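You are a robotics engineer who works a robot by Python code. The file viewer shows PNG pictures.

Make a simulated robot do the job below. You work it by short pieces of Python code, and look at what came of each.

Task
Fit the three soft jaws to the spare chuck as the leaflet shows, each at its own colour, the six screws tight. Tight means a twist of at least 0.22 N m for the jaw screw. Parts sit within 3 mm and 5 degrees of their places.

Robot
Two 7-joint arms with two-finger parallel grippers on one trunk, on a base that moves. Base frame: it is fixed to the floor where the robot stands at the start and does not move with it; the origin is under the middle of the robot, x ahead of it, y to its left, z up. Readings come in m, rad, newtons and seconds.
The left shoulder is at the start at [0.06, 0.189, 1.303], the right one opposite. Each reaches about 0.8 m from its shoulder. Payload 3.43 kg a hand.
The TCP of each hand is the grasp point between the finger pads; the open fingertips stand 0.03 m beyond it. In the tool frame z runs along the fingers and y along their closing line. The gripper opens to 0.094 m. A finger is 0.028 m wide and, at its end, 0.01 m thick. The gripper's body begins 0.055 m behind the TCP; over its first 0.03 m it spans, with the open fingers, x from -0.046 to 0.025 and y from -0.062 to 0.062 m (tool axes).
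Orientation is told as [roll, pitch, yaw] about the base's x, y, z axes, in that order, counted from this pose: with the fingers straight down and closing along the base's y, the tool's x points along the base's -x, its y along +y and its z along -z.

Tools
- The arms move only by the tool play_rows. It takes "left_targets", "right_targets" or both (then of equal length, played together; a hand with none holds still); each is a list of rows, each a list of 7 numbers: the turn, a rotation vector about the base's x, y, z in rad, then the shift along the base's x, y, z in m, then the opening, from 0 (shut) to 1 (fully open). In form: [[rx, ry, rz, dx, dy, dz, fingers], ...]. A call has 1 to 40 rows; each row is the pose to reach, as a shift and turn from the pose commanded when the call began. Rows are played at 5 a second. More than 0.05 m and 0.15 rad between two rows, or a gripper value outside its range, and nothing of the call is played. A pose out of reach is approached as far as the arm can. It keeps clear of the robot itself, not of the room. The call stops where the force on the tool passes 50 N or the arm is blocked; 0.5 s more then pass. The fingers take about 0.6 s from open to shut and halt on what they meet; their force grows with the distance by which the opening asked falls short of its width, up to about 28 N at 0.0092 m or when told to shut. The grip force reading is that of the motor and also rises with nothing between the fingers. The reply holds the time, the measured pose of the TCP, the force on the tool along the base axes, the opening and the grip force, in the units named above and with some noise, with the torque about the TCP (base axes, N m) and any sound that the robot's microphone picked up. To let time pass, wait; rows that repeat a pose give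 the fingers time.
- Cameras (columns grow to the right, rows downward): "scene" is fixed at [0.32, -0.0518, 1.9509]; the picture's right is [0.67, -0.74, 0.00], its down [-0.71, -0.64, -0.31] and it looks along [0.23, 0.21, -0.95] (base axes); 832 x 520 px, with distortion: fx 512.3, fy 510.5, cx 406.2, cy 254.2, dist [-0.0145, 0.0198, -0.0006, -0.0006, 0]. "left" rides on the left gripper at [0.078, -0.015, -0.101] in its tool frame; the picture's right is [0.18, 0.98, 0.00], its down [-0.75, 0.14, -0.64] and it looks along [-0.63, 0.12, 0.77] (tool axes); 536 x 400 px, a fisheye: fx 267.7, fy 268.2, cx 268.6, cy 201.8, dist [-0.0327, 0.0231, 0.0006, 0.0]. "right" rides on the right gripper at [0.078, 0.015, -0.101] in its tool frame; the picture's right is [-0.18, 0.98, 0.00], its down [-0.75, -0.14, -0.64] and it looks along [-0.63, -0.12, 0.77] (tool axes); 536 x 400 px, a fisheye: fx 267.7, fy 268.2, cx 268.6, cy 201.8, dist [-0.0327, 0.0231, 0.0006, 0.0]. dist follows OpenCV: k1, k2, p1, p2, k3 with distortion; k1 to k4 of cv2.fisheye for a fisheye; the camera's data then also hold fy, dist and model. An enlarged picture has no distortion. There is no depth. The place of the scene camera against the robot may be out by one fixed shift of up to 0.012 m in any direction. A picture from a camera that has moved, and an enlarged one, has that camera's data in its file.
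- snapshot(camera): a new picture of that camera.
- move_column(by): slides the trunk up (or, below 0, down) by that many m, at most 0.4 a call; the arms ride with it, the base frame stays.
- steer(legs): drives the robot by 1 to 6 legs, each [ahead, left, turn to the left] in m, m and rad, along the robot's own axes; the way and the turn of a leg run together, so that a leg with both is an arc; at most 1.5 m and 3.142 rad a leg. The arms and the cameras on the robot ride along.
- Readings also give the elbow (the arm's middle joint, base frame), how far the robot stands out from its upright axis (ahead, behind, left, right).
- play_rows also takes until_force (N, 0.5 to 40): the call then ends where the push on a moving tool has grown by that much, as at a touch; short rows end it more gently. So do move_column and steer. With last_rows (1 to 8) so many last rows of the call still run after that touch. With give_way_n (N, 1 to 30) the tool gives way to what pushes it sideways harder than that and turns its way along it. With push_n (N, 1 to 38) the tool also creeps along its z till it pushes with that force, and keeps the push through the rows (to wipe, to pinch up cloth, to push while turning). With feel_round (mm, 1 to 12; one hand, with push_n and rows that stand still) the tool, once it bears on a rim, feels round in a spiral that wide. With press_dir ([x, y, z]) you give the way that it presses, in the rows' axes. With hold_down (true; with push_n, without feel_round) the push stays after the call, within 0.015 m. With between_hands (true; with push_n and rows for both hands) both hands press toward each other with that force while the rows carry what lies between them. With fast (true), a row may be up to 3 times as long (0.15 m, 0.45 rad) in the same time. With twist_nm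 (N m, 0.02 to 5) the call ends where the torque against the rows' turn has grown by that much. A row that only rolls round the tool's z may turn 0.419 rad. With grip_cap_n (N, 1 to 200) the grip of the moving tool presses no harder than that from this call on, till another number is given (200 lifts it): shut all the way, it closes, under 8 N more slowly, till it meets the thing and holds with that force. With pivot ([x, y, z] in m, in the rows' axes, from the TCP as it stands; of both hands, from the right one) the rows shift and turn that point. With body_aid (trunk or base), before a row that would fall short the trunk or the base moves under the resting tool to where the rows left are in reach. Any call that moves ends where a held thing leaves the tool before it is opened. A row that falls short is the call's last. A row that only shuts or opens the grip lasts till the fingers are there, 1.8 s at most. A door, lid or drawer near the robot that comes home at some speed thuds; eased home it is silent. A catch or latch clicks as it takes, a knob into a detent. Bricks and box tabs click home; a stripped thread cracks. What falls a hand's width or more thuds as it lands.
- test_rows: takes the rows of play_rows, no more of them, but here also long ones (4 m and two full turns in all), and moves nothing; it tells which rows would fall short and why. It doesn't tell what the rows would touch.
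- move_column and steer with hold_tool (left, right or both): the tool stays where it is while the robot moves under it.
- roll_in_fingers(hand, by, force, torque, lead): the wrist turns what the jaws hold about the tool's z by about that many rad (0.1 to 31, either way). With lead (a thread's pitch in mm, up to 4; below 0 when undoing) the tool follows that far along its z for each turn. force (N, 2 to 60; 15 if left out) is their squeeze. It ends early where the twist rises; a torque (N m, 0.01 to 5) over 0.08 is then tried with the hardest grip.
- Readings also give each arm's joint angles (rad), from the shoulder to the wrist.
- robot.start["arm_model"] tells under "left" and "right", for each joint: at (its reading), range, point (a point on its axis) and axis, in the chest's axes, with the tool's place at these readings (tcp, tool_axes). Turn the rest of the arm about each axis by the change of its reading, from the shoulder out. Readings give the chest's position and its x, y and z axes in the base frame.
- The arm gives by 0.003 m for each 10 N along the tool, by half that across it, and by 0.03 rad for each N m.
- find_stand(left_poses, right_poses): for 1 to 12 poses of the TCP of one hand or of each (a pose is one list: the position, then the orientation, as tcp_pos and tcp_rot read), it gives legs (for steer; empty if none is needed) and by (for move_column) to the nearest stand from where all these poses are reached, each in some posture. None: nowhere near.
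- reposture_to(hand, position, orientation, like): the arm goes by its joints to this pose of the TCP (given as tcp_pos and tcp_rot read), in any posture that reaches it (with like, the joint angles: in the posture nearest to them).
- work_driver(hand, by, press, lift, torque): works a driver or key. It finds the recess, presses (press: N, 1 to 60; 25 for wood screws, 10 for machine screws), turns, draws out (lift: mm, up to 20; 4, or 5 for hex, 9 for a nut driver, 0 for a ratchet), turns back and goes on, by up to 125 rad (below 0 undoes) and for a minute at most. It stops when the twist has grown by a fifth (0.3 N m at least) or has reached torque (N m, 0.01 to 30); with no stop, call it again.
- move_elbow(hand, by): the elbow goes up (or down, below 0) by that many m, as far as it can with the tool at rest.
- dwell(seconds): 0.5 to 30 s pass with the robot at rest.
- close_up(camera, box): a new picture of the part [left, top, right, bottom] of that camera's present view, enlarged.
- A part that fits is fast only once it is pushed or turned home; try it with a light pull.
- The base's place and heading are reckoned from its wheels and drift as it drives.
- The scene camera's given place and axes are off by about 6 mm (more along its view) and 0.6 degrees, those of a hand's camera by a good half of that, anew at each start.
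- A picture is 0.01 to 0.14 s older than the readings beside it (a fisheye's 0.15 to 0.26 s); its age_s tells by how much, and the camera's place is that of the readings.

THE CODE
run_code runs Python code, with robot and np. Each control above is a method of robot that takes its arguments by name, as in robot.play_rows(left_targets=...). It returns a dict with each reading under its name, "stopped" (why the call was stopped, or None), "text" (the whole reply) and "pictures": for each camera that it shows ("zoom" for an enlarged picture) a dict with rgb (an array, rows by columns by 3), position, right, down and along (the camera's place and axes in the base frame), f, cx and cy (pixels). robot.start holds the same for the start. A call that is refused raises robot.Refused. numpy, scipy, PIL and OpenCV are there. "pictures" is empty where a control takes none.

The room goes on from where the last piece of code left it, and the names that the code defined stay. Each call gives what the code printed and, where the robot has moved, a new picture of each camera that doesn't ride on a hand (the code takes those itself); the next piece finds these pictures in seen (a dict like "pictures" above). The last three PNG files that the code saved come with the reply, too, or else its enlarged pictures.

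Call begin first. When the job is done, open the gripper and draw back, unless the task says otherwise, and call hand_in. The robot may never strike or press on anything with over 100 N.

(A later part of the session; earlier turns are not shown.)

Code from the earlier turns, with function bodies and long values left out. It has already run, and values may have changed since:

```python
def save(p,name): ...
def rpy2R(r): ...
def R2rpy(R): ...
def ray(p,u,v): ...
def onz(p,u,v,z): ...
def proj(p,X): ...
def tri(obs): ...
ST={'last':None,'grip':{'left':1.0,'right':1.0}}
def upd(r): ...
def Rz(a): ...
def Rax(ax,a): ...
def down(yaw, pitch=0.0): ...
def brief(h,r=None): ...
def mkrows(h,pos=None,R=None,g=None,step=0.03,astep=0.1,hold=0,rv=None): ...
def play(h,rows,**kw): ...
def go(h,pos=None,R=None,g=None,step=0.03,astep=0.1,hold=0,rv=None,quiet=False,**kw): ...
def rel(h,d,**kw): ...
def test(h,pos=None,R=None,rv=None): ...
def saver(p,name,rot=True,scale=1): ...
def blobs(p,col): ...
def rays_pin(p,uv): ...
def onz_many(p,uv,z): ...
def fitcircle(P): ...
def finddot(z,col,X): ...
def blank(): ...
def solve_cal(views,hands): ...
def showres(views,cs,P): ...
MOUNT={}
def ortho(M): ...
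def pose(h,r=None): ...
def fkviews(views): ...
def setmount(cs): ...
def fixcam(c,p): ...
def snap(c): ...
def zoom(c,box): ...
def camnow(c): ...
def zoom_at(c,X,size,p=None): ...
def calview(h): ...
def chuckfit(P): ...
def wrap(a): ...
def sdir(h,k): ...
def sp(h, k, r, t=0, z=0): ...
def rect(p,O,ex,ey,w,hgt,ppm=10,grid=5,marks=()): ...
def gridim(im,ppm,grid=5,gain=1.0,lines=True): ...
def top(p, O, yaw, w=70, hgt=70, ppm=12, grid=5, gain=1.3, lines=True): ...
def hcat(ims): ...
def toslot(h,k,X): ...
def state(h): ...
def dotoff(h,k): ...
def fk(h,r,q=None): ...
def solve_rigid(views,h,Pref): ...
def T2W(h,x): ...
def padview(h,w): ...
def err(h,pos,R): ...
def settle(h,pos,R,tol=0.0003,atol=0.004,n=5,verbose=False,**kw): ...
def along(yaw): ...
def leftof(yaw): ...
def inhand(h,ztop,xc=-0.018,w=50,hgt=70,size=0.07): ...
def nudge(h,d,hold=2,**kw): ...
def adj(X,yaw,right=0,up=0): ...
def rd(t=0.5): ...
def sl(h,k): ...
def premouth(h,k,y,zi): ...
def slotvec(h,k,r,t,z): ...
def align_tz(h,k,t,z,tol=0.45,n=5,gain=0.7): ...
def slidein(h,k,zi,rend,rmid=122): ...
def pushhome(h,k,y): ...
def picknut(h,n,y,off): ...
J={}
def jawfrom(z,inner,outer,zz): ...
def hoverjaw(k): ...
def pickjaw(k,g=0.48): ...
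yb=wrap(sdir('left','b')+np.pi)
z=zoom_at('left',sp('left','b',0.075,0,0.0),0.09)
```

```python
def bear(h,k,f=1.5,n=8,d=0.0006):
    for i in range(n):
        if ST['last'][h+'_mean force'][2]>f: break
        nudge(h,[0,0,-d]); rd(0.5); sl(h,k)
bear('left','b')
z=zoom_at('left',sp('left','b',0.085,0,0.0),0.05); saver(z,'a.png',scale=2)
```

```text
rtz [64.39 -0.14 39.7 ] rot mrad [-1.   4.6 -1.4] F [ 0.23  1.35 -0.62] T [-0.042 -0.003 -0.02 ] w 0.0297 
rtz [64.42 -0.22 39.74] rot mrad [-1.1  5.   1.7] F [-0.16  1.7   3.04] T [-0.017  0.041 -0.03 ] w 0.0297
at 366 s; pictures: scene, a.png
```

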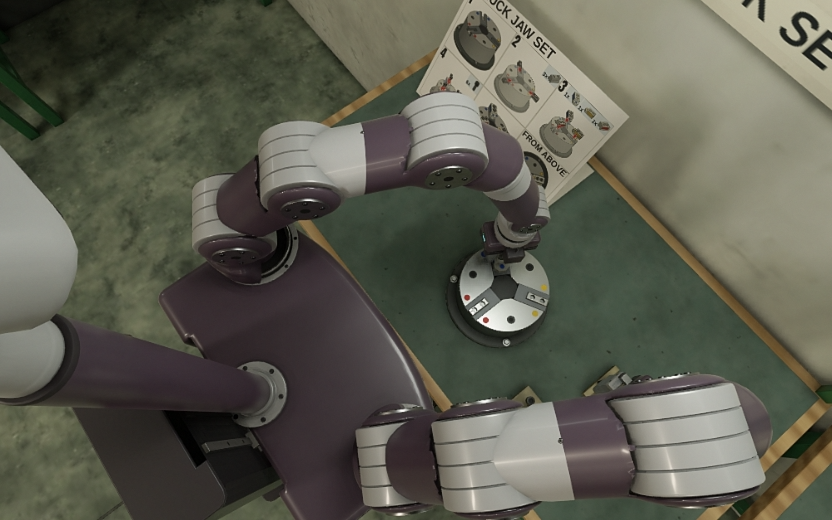

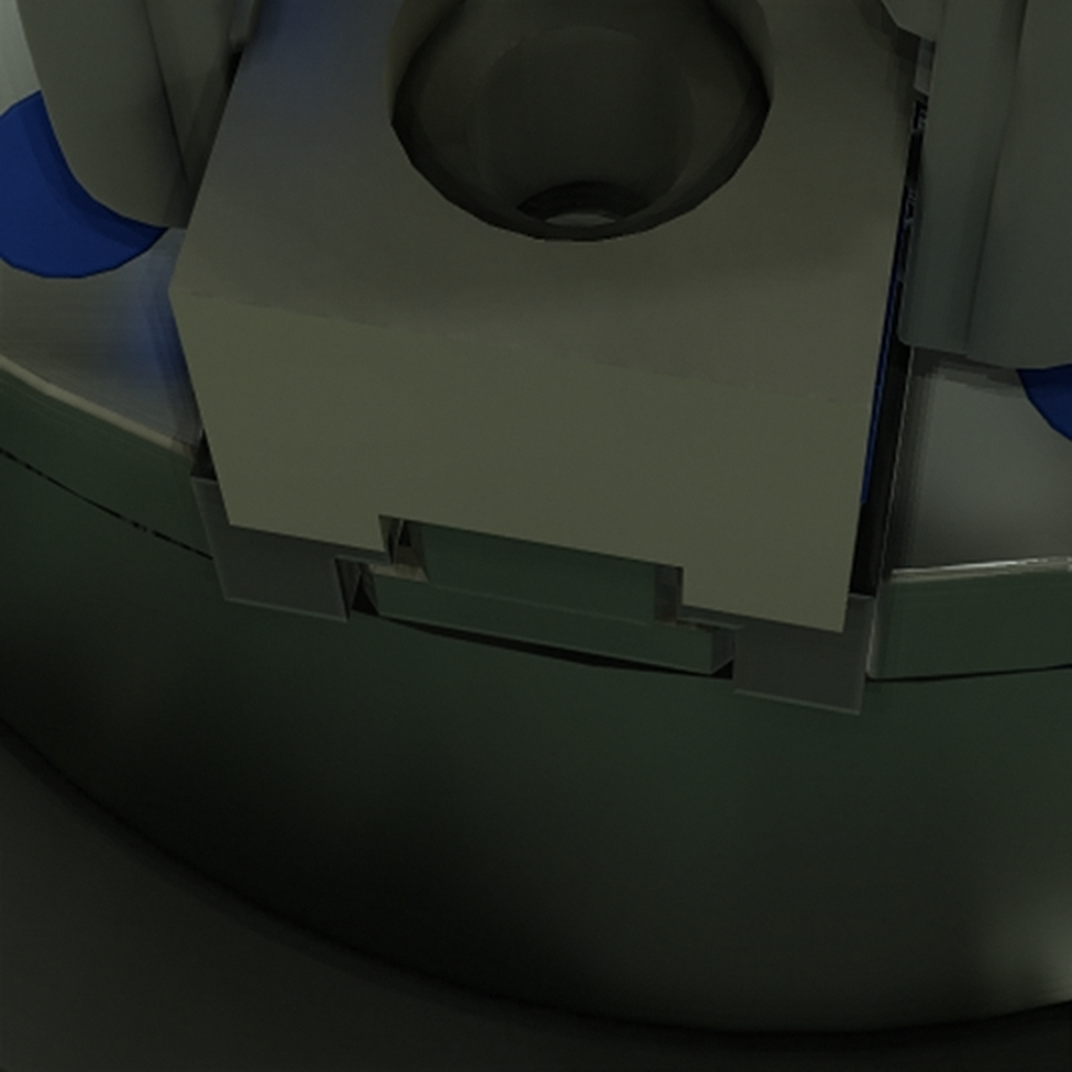

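```python
def releasejaw(k,y):
    h='left'; go(h,g=0.5,hold=3); rel(h,[0,0,0.035],step=0.008)
def inspect(h,k,y,r1=0.115):
    go(h,sp(h,k,r1,0,0.07),down(y),g=0.8,hold=2); rd(0.6)
    z1=zoom_at(h,sp(h,k,0.08,0,0.008),0.06)
    a=sdir(h,k); ex=-leftof(a+np.pi)
    i1=hcat([gridim(rect(z1,sp(h,k,rr,0,0.005),ex,[0,0,1],44,50,14),14,gain=1.7) for rr in (0.088,0.091)]); i1.save('a.png')
    return z1
def topcheck(h,k,y,zz=0.027):
    ims=[];zs=[]
    c,_=MOUNT[h]
    Rd=down(y); pos=sp(h,k,0.067,0,0.185)-Rd@c
    go(h,pos-along(y)*0.012,Rd,hold=2); rd(0.6)
    z2=zoom_at(h,sp(h,k,0.067,0,0.02),0.06)
    hcat([top(z2,sp(h,k,0.067,0,q),sdir(h,k)+np.pi,36,60,14,gain=1.6) for q in (zz,0.005,-0.014)]).save('b.png')
    print('camera at',toslot(h,k,z2['position']))
    return z2
releasejaw('b',yb); z1=inspect('left','b',yb); z2=topcheck('left','b',yb)
```

```text
camera at [ 78.4293   0.3132 184.1027]
at 373 s; pictures: scene, a.png, b.png
```

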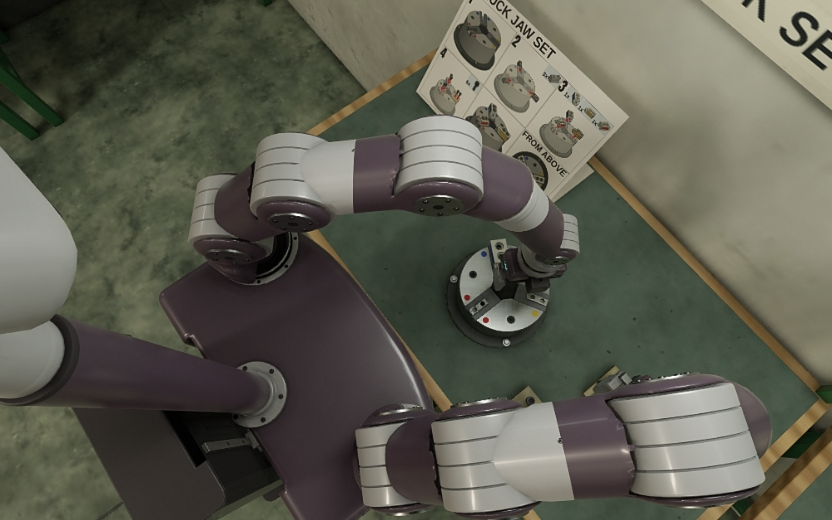

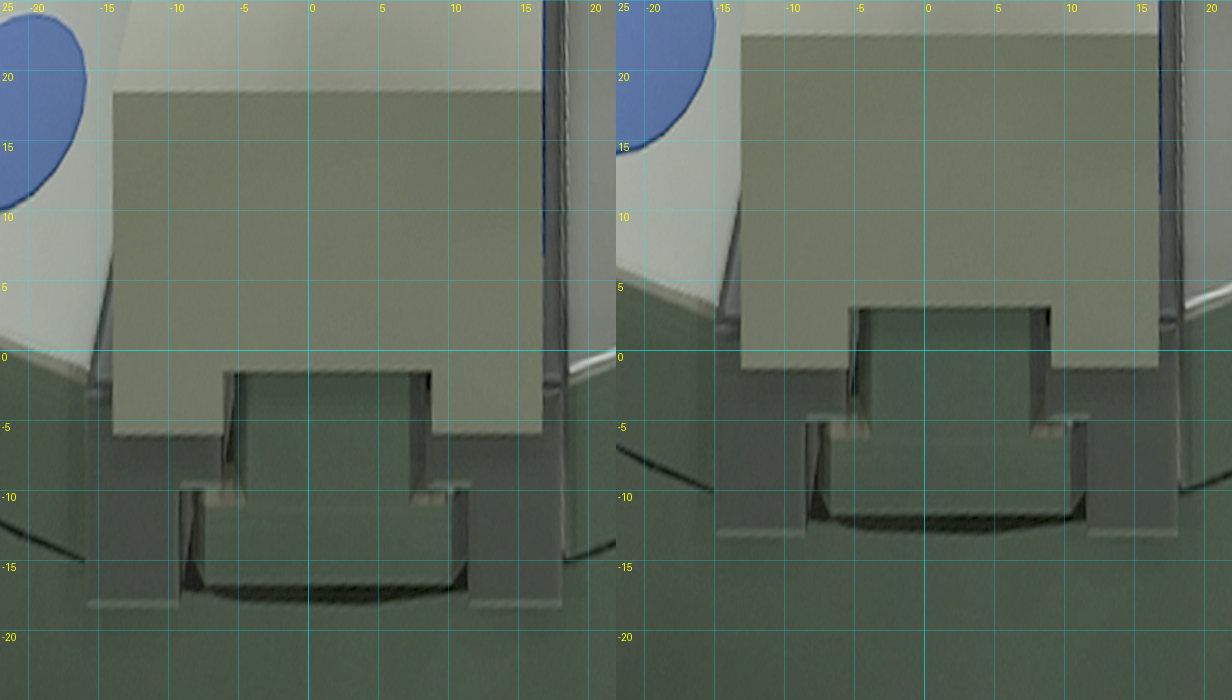

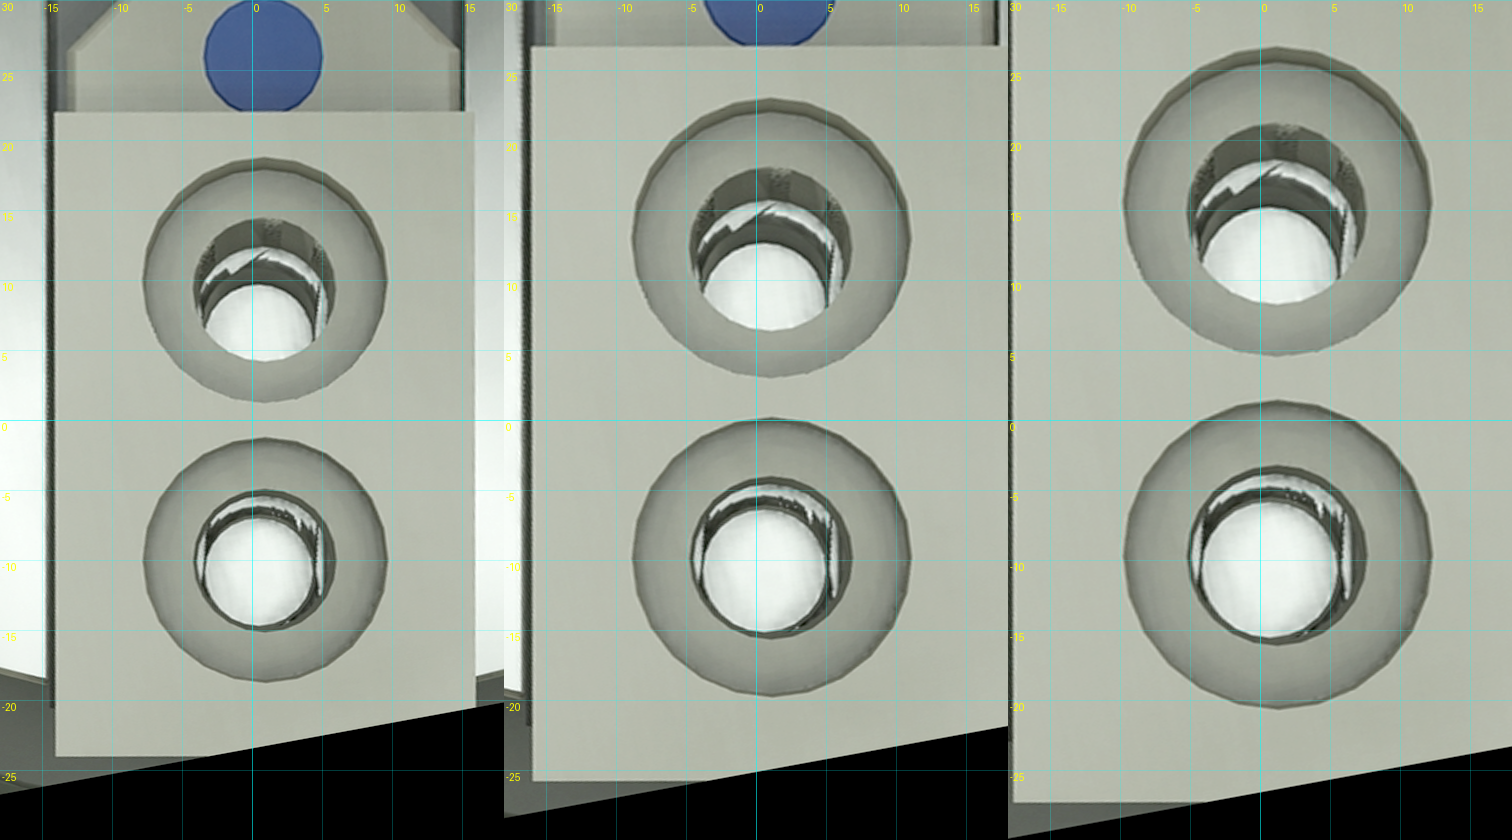

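```python
go('left',[0.70,0.2,1.08],down(J['r'][1]))
c,y=J['r']; print(test('left',c+[0,0,0.013],down(y)))
go('left',c+[-0.02,0,0.12],down(y),g=0.5)
def hoverjaw(k,g=0.62):
    c,y=J[k]
    go('left',c+[0,0,0.065],down(y),g=g,hold=3); rd(0.6)
    z=zoom_at('left',c,0.09); top(z,c,y,60,80,11).save('a.png'); return z
zz=hoverjaw('r',0.5); save(snap('left'),'b.png'); brief('left')
```

```text
every row is in reach
left pos [0.8344 0.2983 0.9688] rot [ 0.004  0.005 -2.029] F [0.4, 0.2, -0.3] [0.05, 0.01, -0.35] T [-0.01, -0.03, -0.01] w 0.047 gf 0.1 stop None
at 380 s; pictures: scene, a.png, b.png
```

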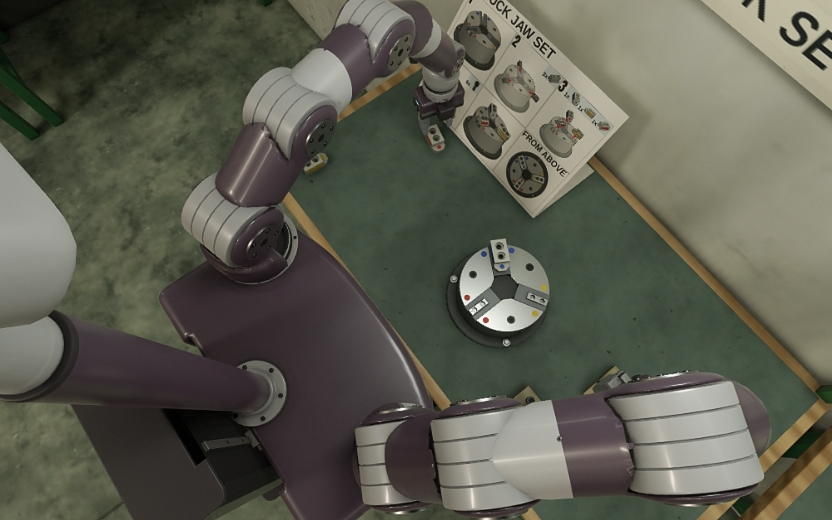

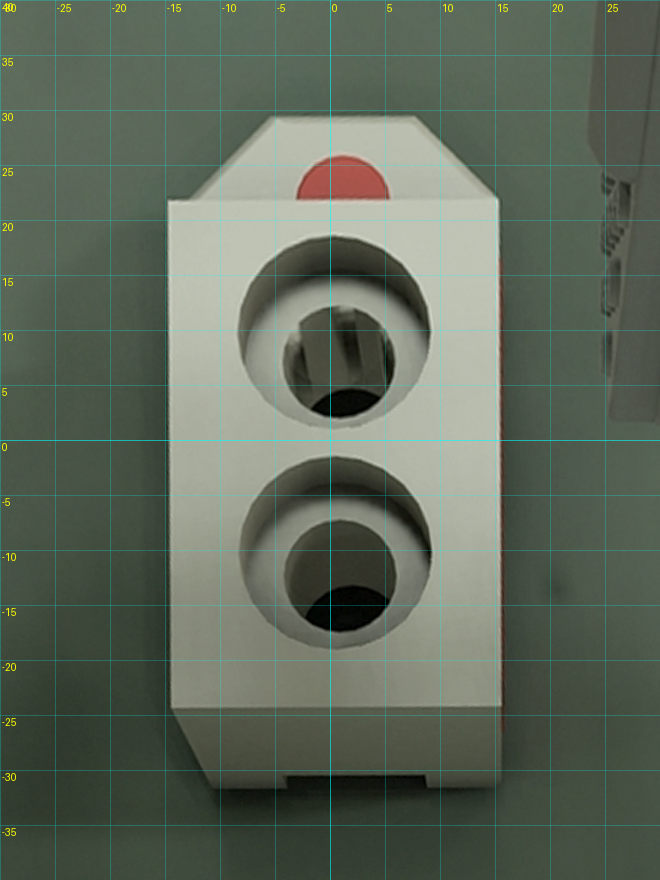

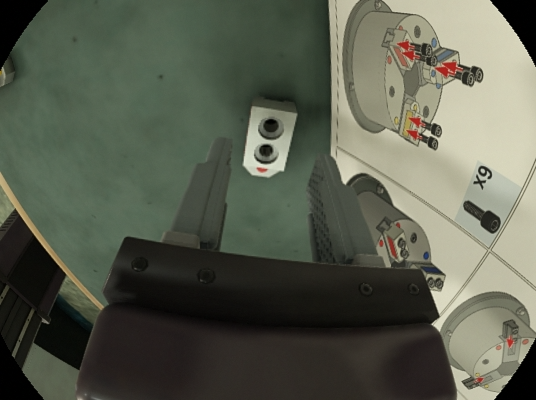

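```python
J['r']=(adj(J['r'][0],J['r'][1],0.4,-0.2),J['r'][1]+0.005)
jt=pickjaw('r',g=0.44)
```

```text
(array([ 0.0006, -0.0003,  0.0006]), array([-0.0021, -0.0006,  0.0024]))
(array([ 0.0007, -0.0003, -0.0005]), array([-0.0021,  0.0014,  0.0024]))
left pos [0.8318 0.2936 0.9188] rot [-0.005  0.    -2.016] F [-0.3, 1.0, -0.3] [-0.17, 0.32, 0.02] T [-0.06, -0.01, -0.03] w 0.03 gf 28.2 stop None
jaw top centre in tool [0.0022 0.0013 0.0132]
left pos [0.8313 0.2937 0.9482] rot [-0.005  0.    -2.015] F [-0.4, -0.8, -1.4] [0.16, -0.05, -1.04] T [-0.01, 0.0, -0.02] w 0.03 gf 28.2 stop None
at 388 s; pictures: scene, a.png
```

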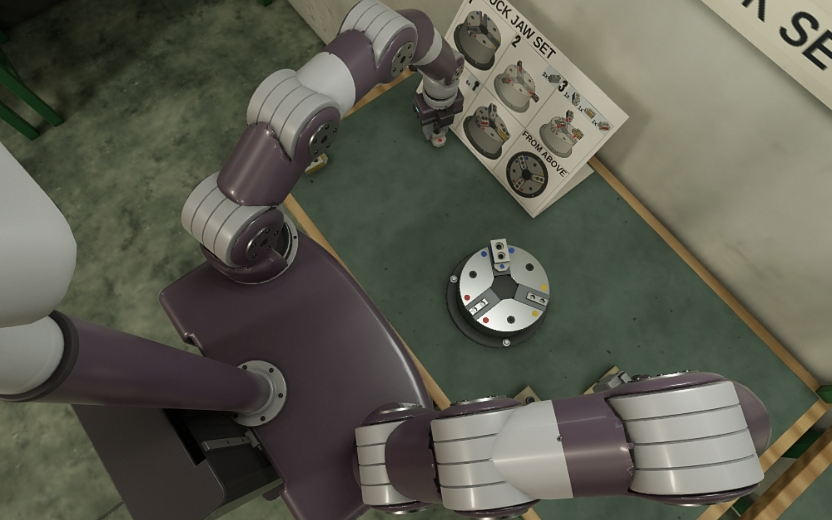

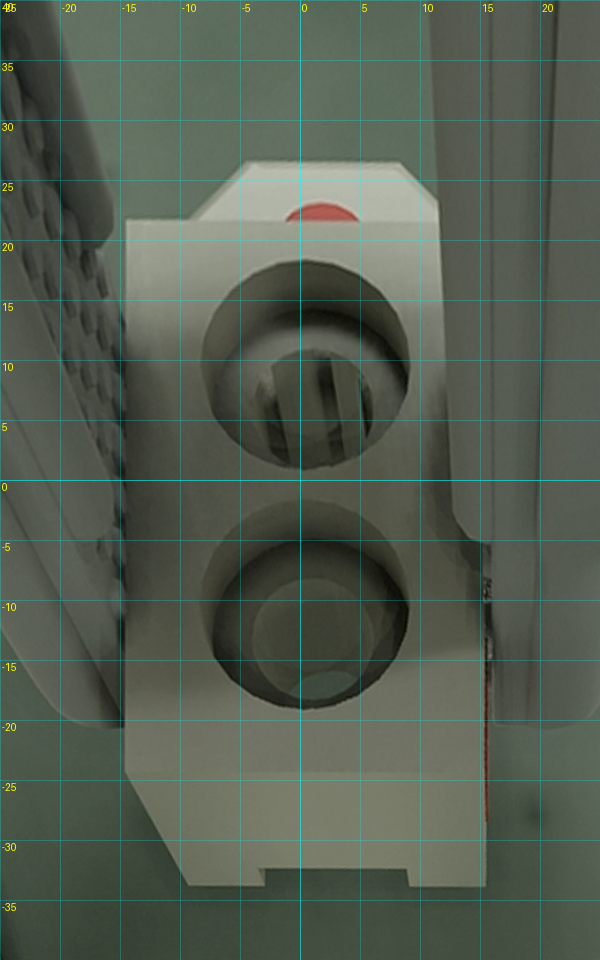

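```python
rel('left',[-0.01,0,0.06]); go('left',[0.72,0.22,1.08],down(-1.2))
yr=wrap(sdir('left','r')+np.pi)
def hoverplace(k,y,rr,t,zs):
    h='left'
    print(test(h,sp(h,k,rr,t,0.10),down(y)))
    go(h,sp(h,k,rr,t,0.10),down(y),hold=1)
    go(h,sp(h,k,rr,t,zs+0.016),down(y),step=0.01,hold=2); rd(); sl(h,k)
    go(h,sp(h,k,rr,t,zs+0.007),down(y),step=0.003,hold=2); rd(); sl(h,k)
    z=zoom_at(h,sp(h,k,0.075,0,0.0),0.09)
    top(z,sp(h,k,0.08,0,0.002),y,90,60).save('b.png'); print(ST['last']['left_joint angles'])
hoverplace('r',yr,0.06445,0.0003,0.041)
```

```text
every row is in reach
rtz [65.57 -1.35 57.05] rot mrad [-0.7 -3.8 -2.2] F [ 0.33  0.08 -0.68] T [0.012 0.008 0.   ] w 0.0295 
rtz [63.72  0.61 49.41] rot mrad [ 0.8 -5.  -0.2] F [-0.03  0.16 -0.71] T [-0.008  0.012 -0.03 ] w 0.0295 
[-0.778, 0.613, 0.518, 1.658, -0.007, 0.347, 0.791]
at 398 s; pictures: scene, b.png
```

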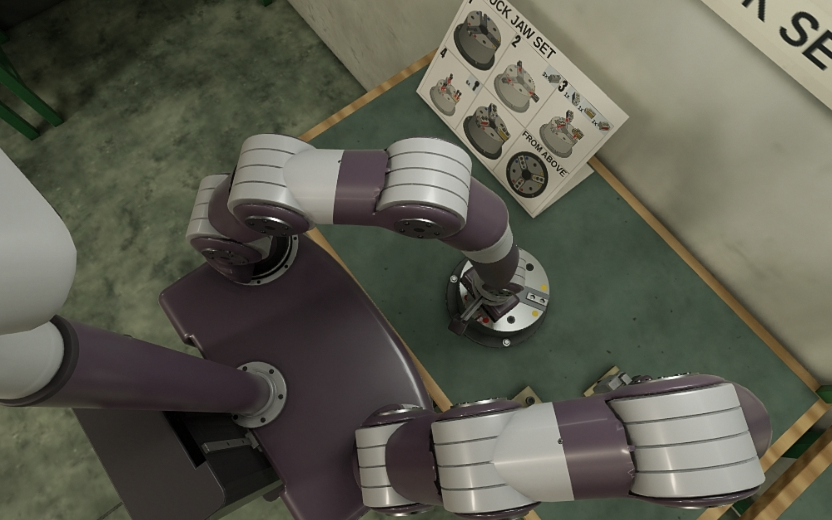

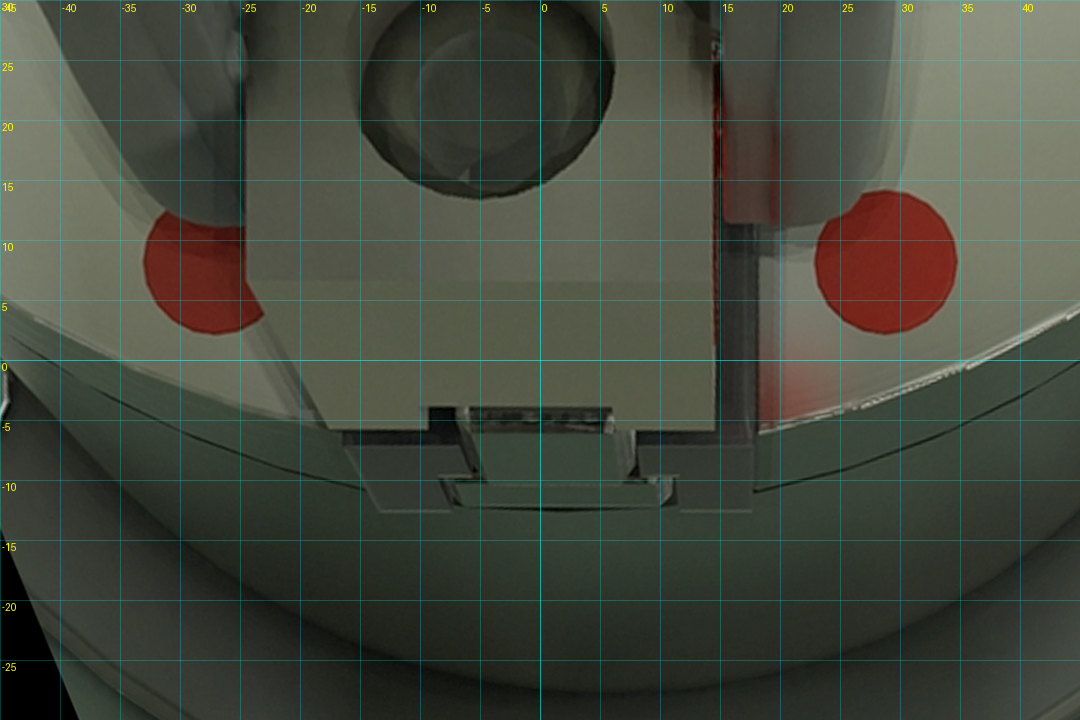

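```python
def seat(k,y,rr,t,zs):
    h='left'
    go(h,sp(h,k,rr,t,zs+0.0045),down(y),step=0.002,hold=2); rd(); sl(h,k)
    c=toslot(h,k,pose(h)[0])
    r=rel(h,slotvec(h,k,(rr*1000-c[0])*0.7,(t*1000-c[1])*0.7,-9),step=0.0007,until_force=5); rd(); sl(h,k)
    bear(h,k)
seat('r',yr,0.0635,-0.0004,0.041)
z=zoom_at('left',sp('left','r',0.075,0,0.0),0.09); top(z,sp('left','r',0.08,0,0.002),yr,90,60).save('b.png')
```

```text
rtz [64.11 -0.39 45.05] rot mrad [ 1.8  8.6 -1.1] F [ 0.04  0.05 -0.56] T [-0.074 -0.016  0.02 ] w 0.0295 
STOPPED stopped in row 8 (left hand): the force on the tool changed by as much as was asked; the commanded pose now lies on the row's line, as far along as the tool got
rtz [63.92 -0.39 40.92] rot mrad [ 1.2  8.  -2.9] F [ 0.21  0.07 -0.55] T [ 0.014  0.018 -0.03 ] w 0.0295 
rtz [64.42  0.19 40.13] rot mrad [-1.1  4.3 -0.2] F [-0.75 -0.3   2.24] T [ 0.003 -0.143  0.02 ] w 0.0295
at 404 s; pictures: scene, b.png
```

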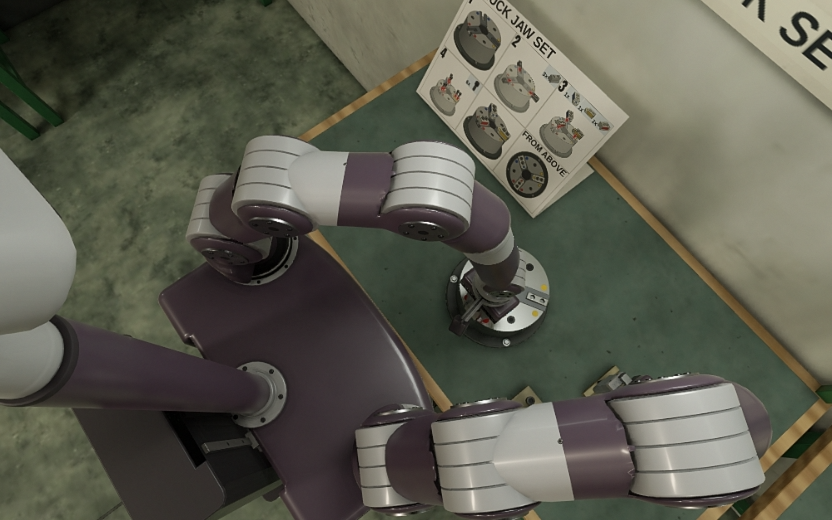

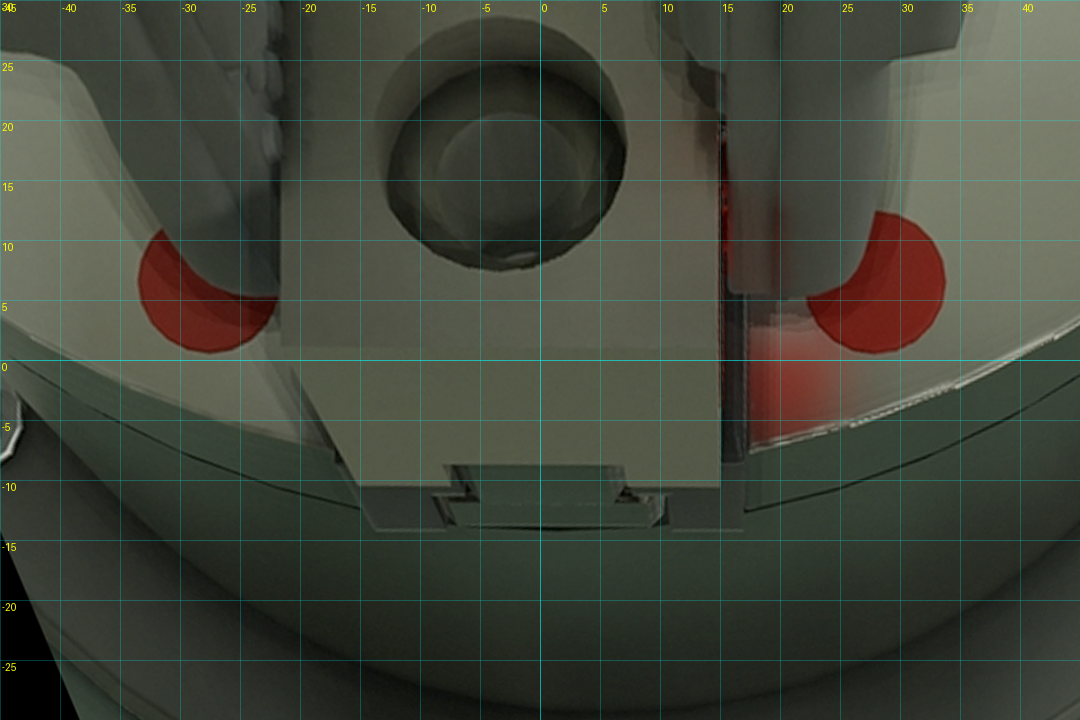

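```python
nudge('left',slotvec('left','r',1.2,0,0.5)); rd(); sl('left','r')
def rearview(k,y):
    z=zoom_at('left',sp('left',k,0.088,0,0.0),0.05); top(z,sp('left',k,0.088,0,0.0025),y,50,24,22,grid=2,gain=1.8).save('b.png')
rearview('r',yr)
```

```text
rtz [64.97 -0.18 41.27] rot mrad [1.4 5.5 0.4] F [ 0.33 -1.02  0.34] T [ 0.02  -0.055  0.   ] w 0.0295
at 405 s; pictures: scene, b.png
```

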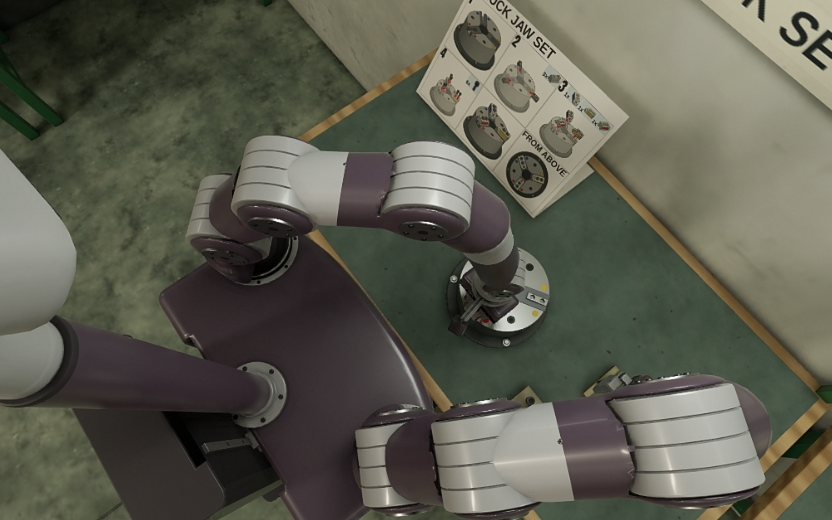

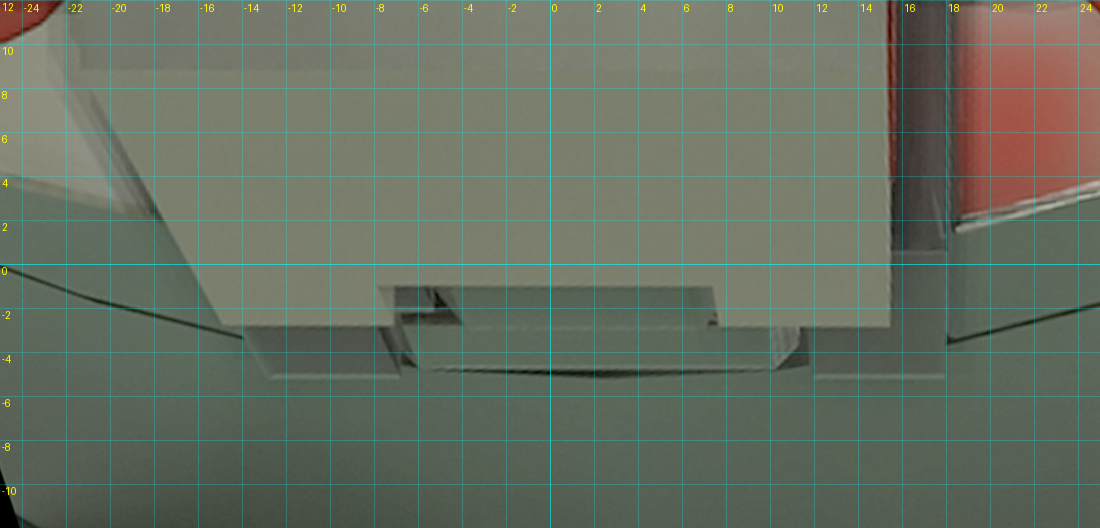

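```python
releasejaw('r',yr); z1=inspect('left','r',yr,0.105); z2=topcheck('left','r',yr)
```

```text
camera at [ 79.3547   1.8469 185.3333]
at 411 s; pictures: scene, a.png, b.png
```

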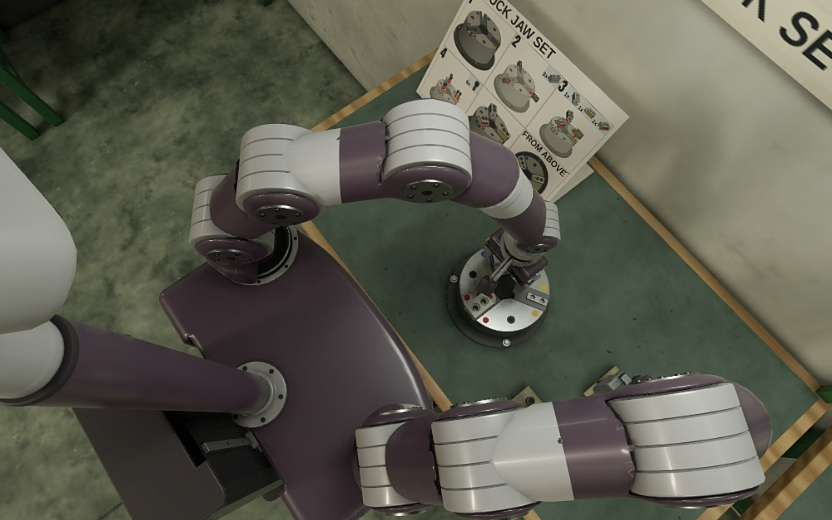

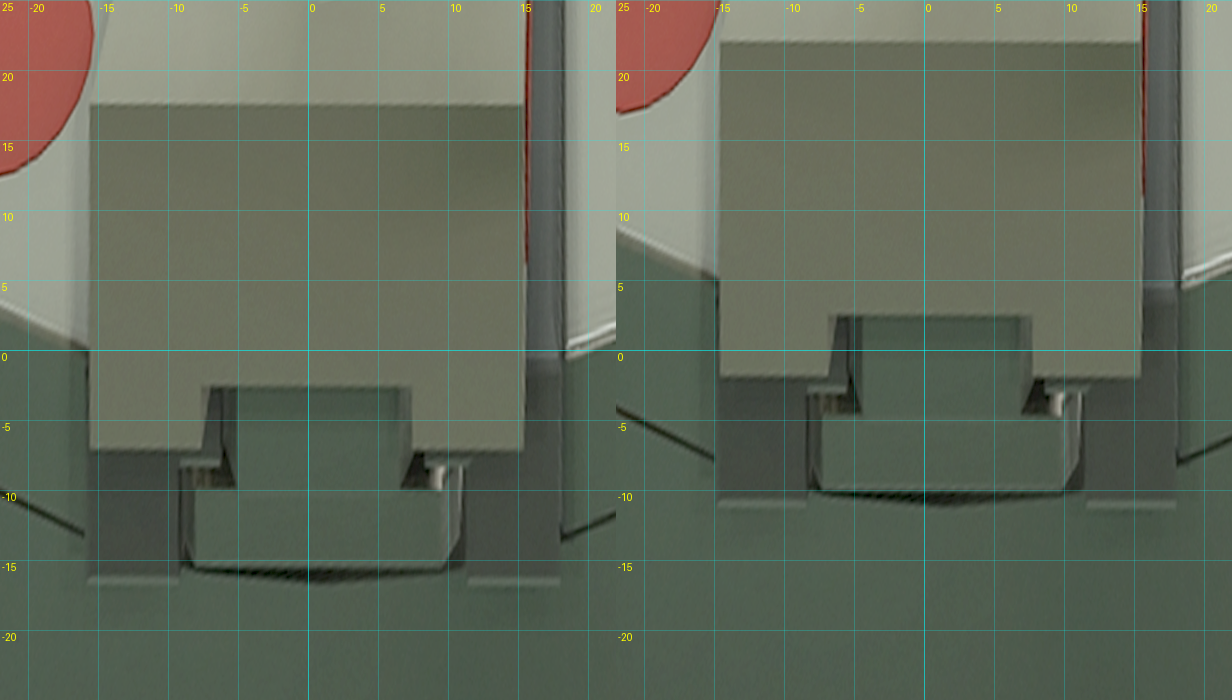

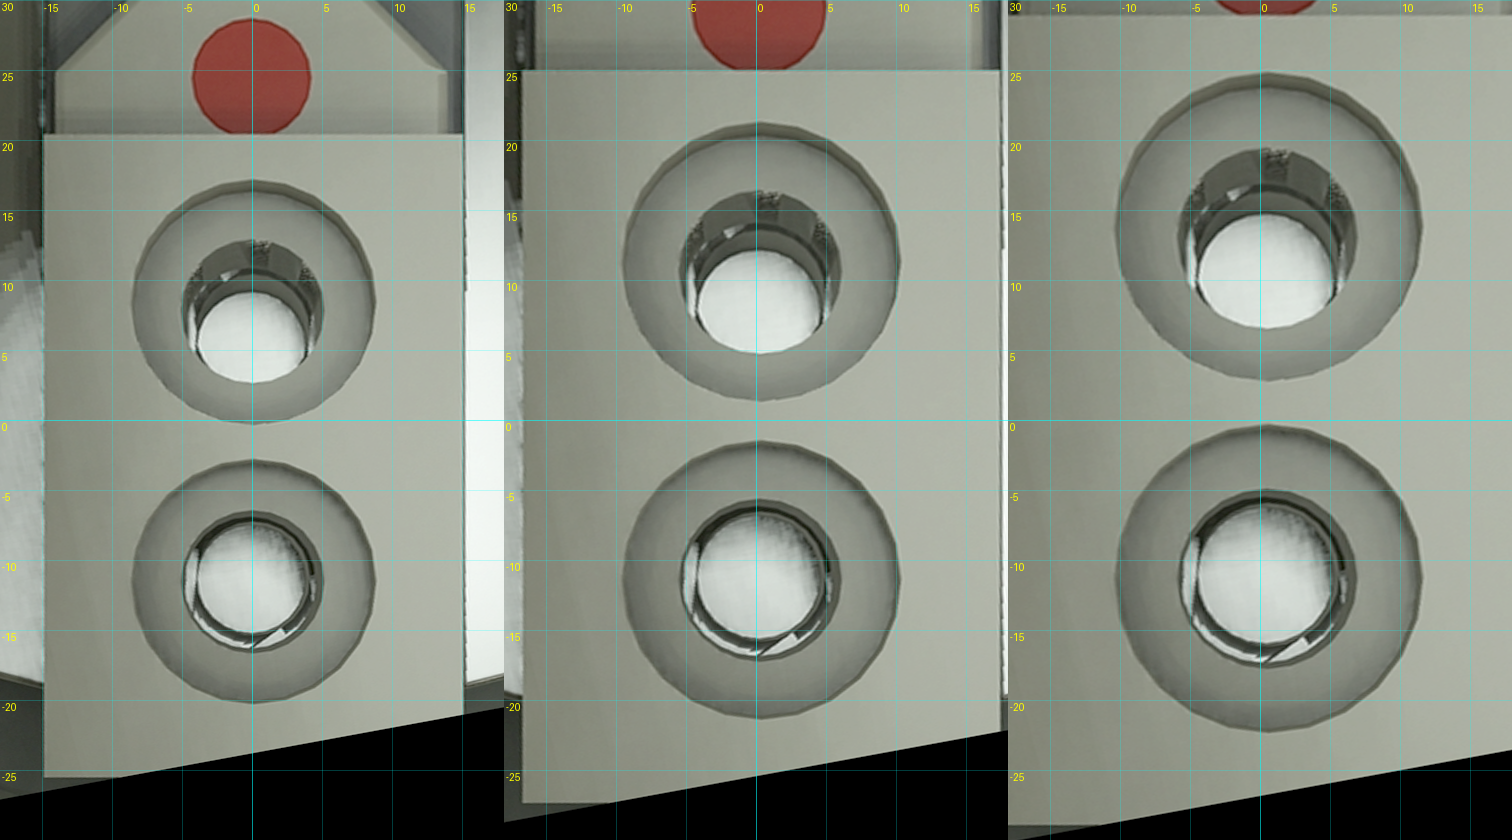

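```python
go('left',[0.62,0.2,1.08],down(J['y'][1])); go('left',J['y'][0]+[0,0,0.13],down(J['y'][1]))
zz=hoverjaw('y'); print(ST['last']['left_joint angles'])
```

```text
[0.857, 0.59, 0.719, 1.78, -0.024, 0.054, -0.906]
at 418 s; pictures: scene, a.png
```

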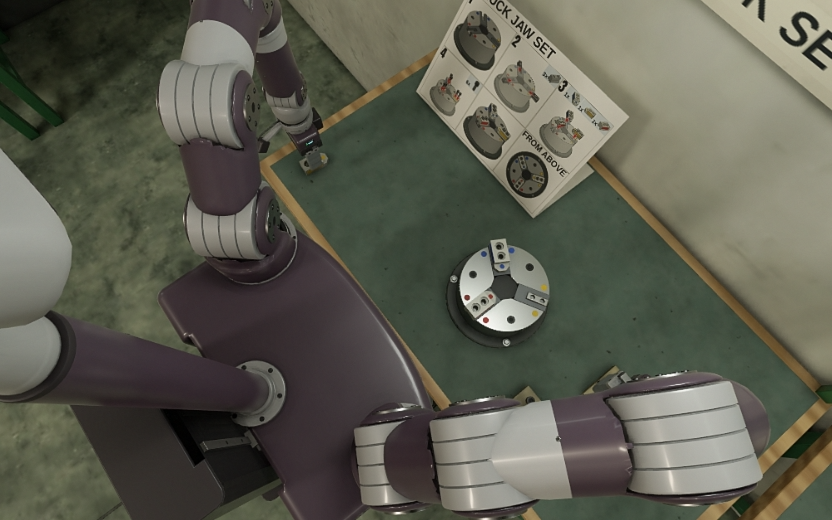

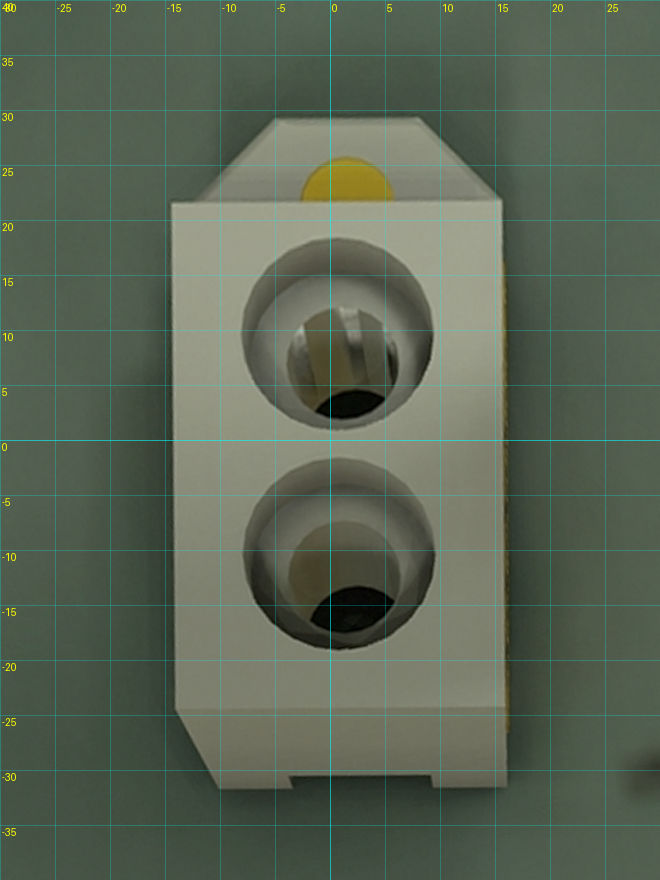

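```python
J['y']=(adj(J['y'][0],J['y'][1],0.75,-0.35),J['y'][1]+0.007)
print(ST['last']['left_elbow'])
r=upd(robot.move_elbow(hand='left',by=0.04)); print(r['left_joint angles'],r['left_elbow'],r['stopped']); print(r['text'][:200])
```

```text
[0.5524, 0.4305, 1.4426]
[0.857, 0.59, 0.719, 1.778, -0.024, 0.054, -0.906] [0.5524, 0.4305, 1.4426] None
time: 418.9
left_tcp_pos: [0.5945, 0.4591, 0.9681]
left_tcp_rot: [0.0, 0.004, -0.271]
left_wrist_force: [-0.6, 0.3, 0.4]
left_wrist_torque: [0.01, 0.02, -0.02]
left_gripper_width: 0.0586
left_grip_for
at 419 s; pictures: scene
```

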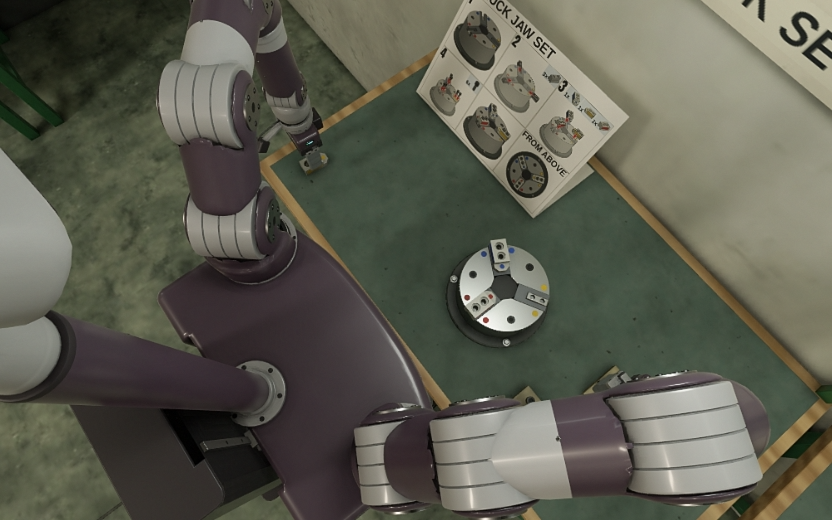

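```python
r=upd(robot.move_elbow(hand='left',by=-0.02)); print(r['left_joint angles'],r['left_elbow'],r['stopped'])
rd(); jt=pickjaw('y'); print(ST['last']['left_joint angles'])
```

```text
[0.857, 0.216, 1.281, 1.377, -0.005, 0.269, -0.925] [0.5115, 0.3956, 1.4254] None
(array([0.0008, 0.0009, 0.0007]), array([0.0061, 0.0027, 0.0043]))
(array([-0.0001,  0.0011, -0.0002]), array([-0.0052, -0.001 , -0.0018]))
left pos [0.5971 0.4571 0.9174] rot [ 0.004  0.005 -0.26 ] F [1.1, 0.2, -0.6] [-0.32, -0.44, 0.2] T [-0.03, 0.0, 0.0] w 0.0298 gf 28.0 stop None
jaw top centre in tool [0.0031 0.0007 0.0132]
left pos [0.5968 0.4568 0.9468] rot [ 0.004  0.005 -0.26 ] F [0.0, 0.4, -1.0] [0.0, 0.45, -1.07] T [0.03, 0.0, 0.01] w 0.0298 gf 27.9 stop None
[0.843, 0.311, 1.279, 1.326, -0.026, 0.225, -0.883]
at 429 s; pictures: scene, a.png
```

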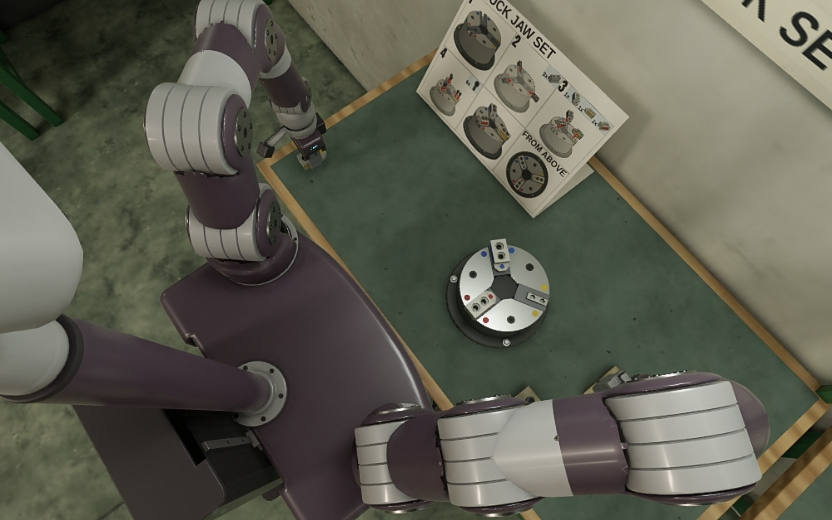

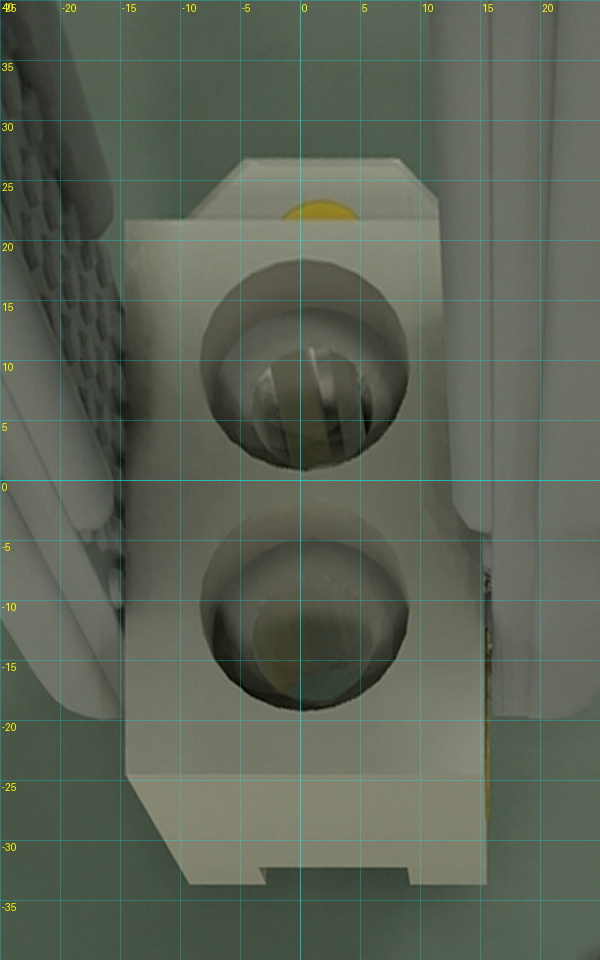

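```python
go('left',[0.62,0.40,1.08],down(0)); go('left',[0.66,0.15,1.09],down(0.8))
yy=wrap(sdir('left','y')+np.pi)
hoverplace('y',yy,0.0637,0.0003,0.0405)
```

```text
every row is in reach
rtz [64.45 -0.93 58.18] rot mrad [0.2 2.9 0.4] F [ 0.11  0.06 -0.85] T [-0.006 -0.013  0.02 ] w 0.0298 
rtz [63.48  1.43 47.01] rot mrad [ 1.7 -8.1 -1.7] F [ 0.04  0.29 -0.68] T [ 0.003 -0.009  0.02 ] w 0.0298 
[-0.723, 0.787, 0.667, 0.932, -0.005, 0.761, 2.826]
at 440 s; pictures: scene, b.png
```

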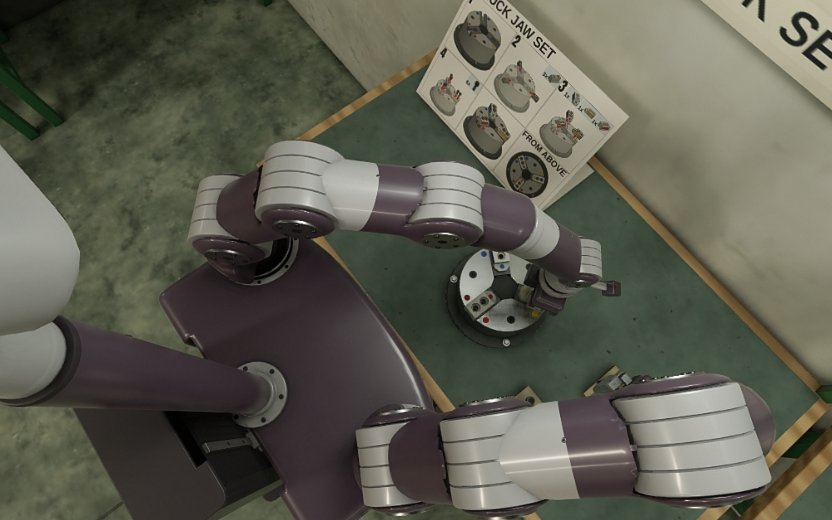

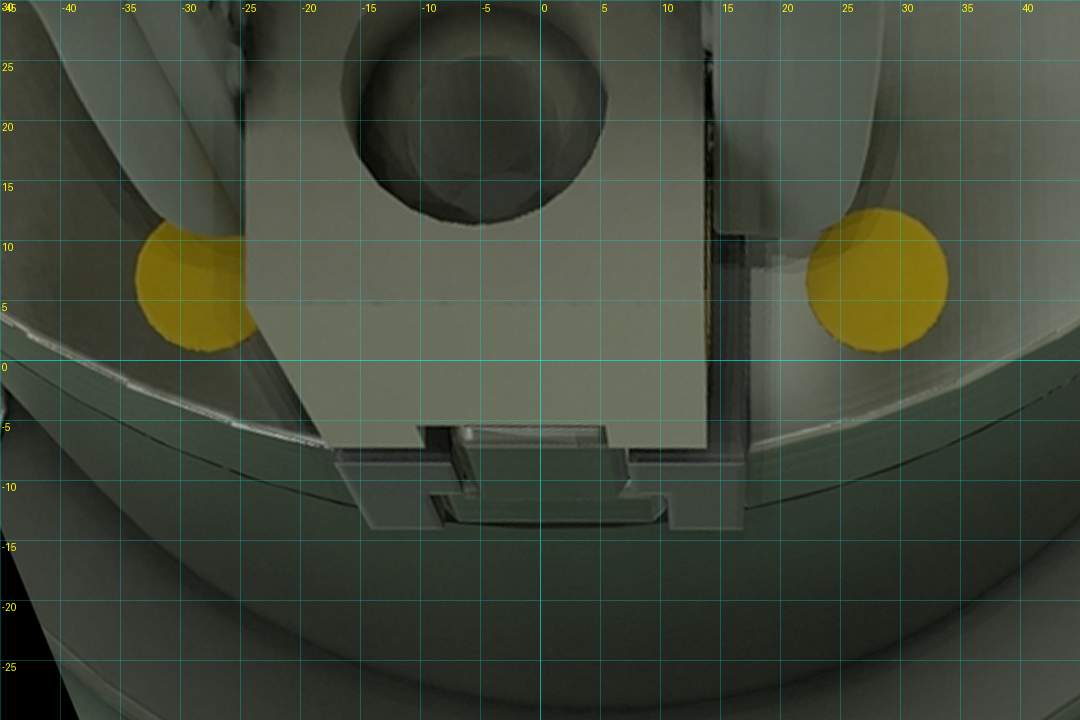

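```python
seat('y',yy,0.0639,0.0003,0.0405); rearview('y',yy)
```

```text
rtz [62.28  0.82 44.81] rot mrad [ 3.2 -3.3  0.3] F [-0.35  0.21 -1.14] T [0.003 0.022 0.01 ] w 0.0298 
STOPPED stopped in row 11 (left hand): the force on the tool changed by as much as was asked; the commanded pose now lies on the row's line, as far along as the tool got
rtz [63.43  0.4  40.43] rot mrad [-1.1  1.3 -0.8] F [ 0.   -0.86  0.81] T [ 0.035  0.023 -0.02 ] w 0.0298 
rtz [63.43  0.4  40.43] rot mrad [-1.1  1.3 -0.8] F [-0.08 -1.2   0.94] T [0.057 0.02  0.03 ] w 0.0298 
rtz [63.36  0.47 40.5 ] rot mrad [-0.4  3.3 -0.8] F [ 0.3  -0.94  2.62] T [0.081 0.102 0.01 ] w 0.0298
at 448 s; pictures: scene, b.png
```

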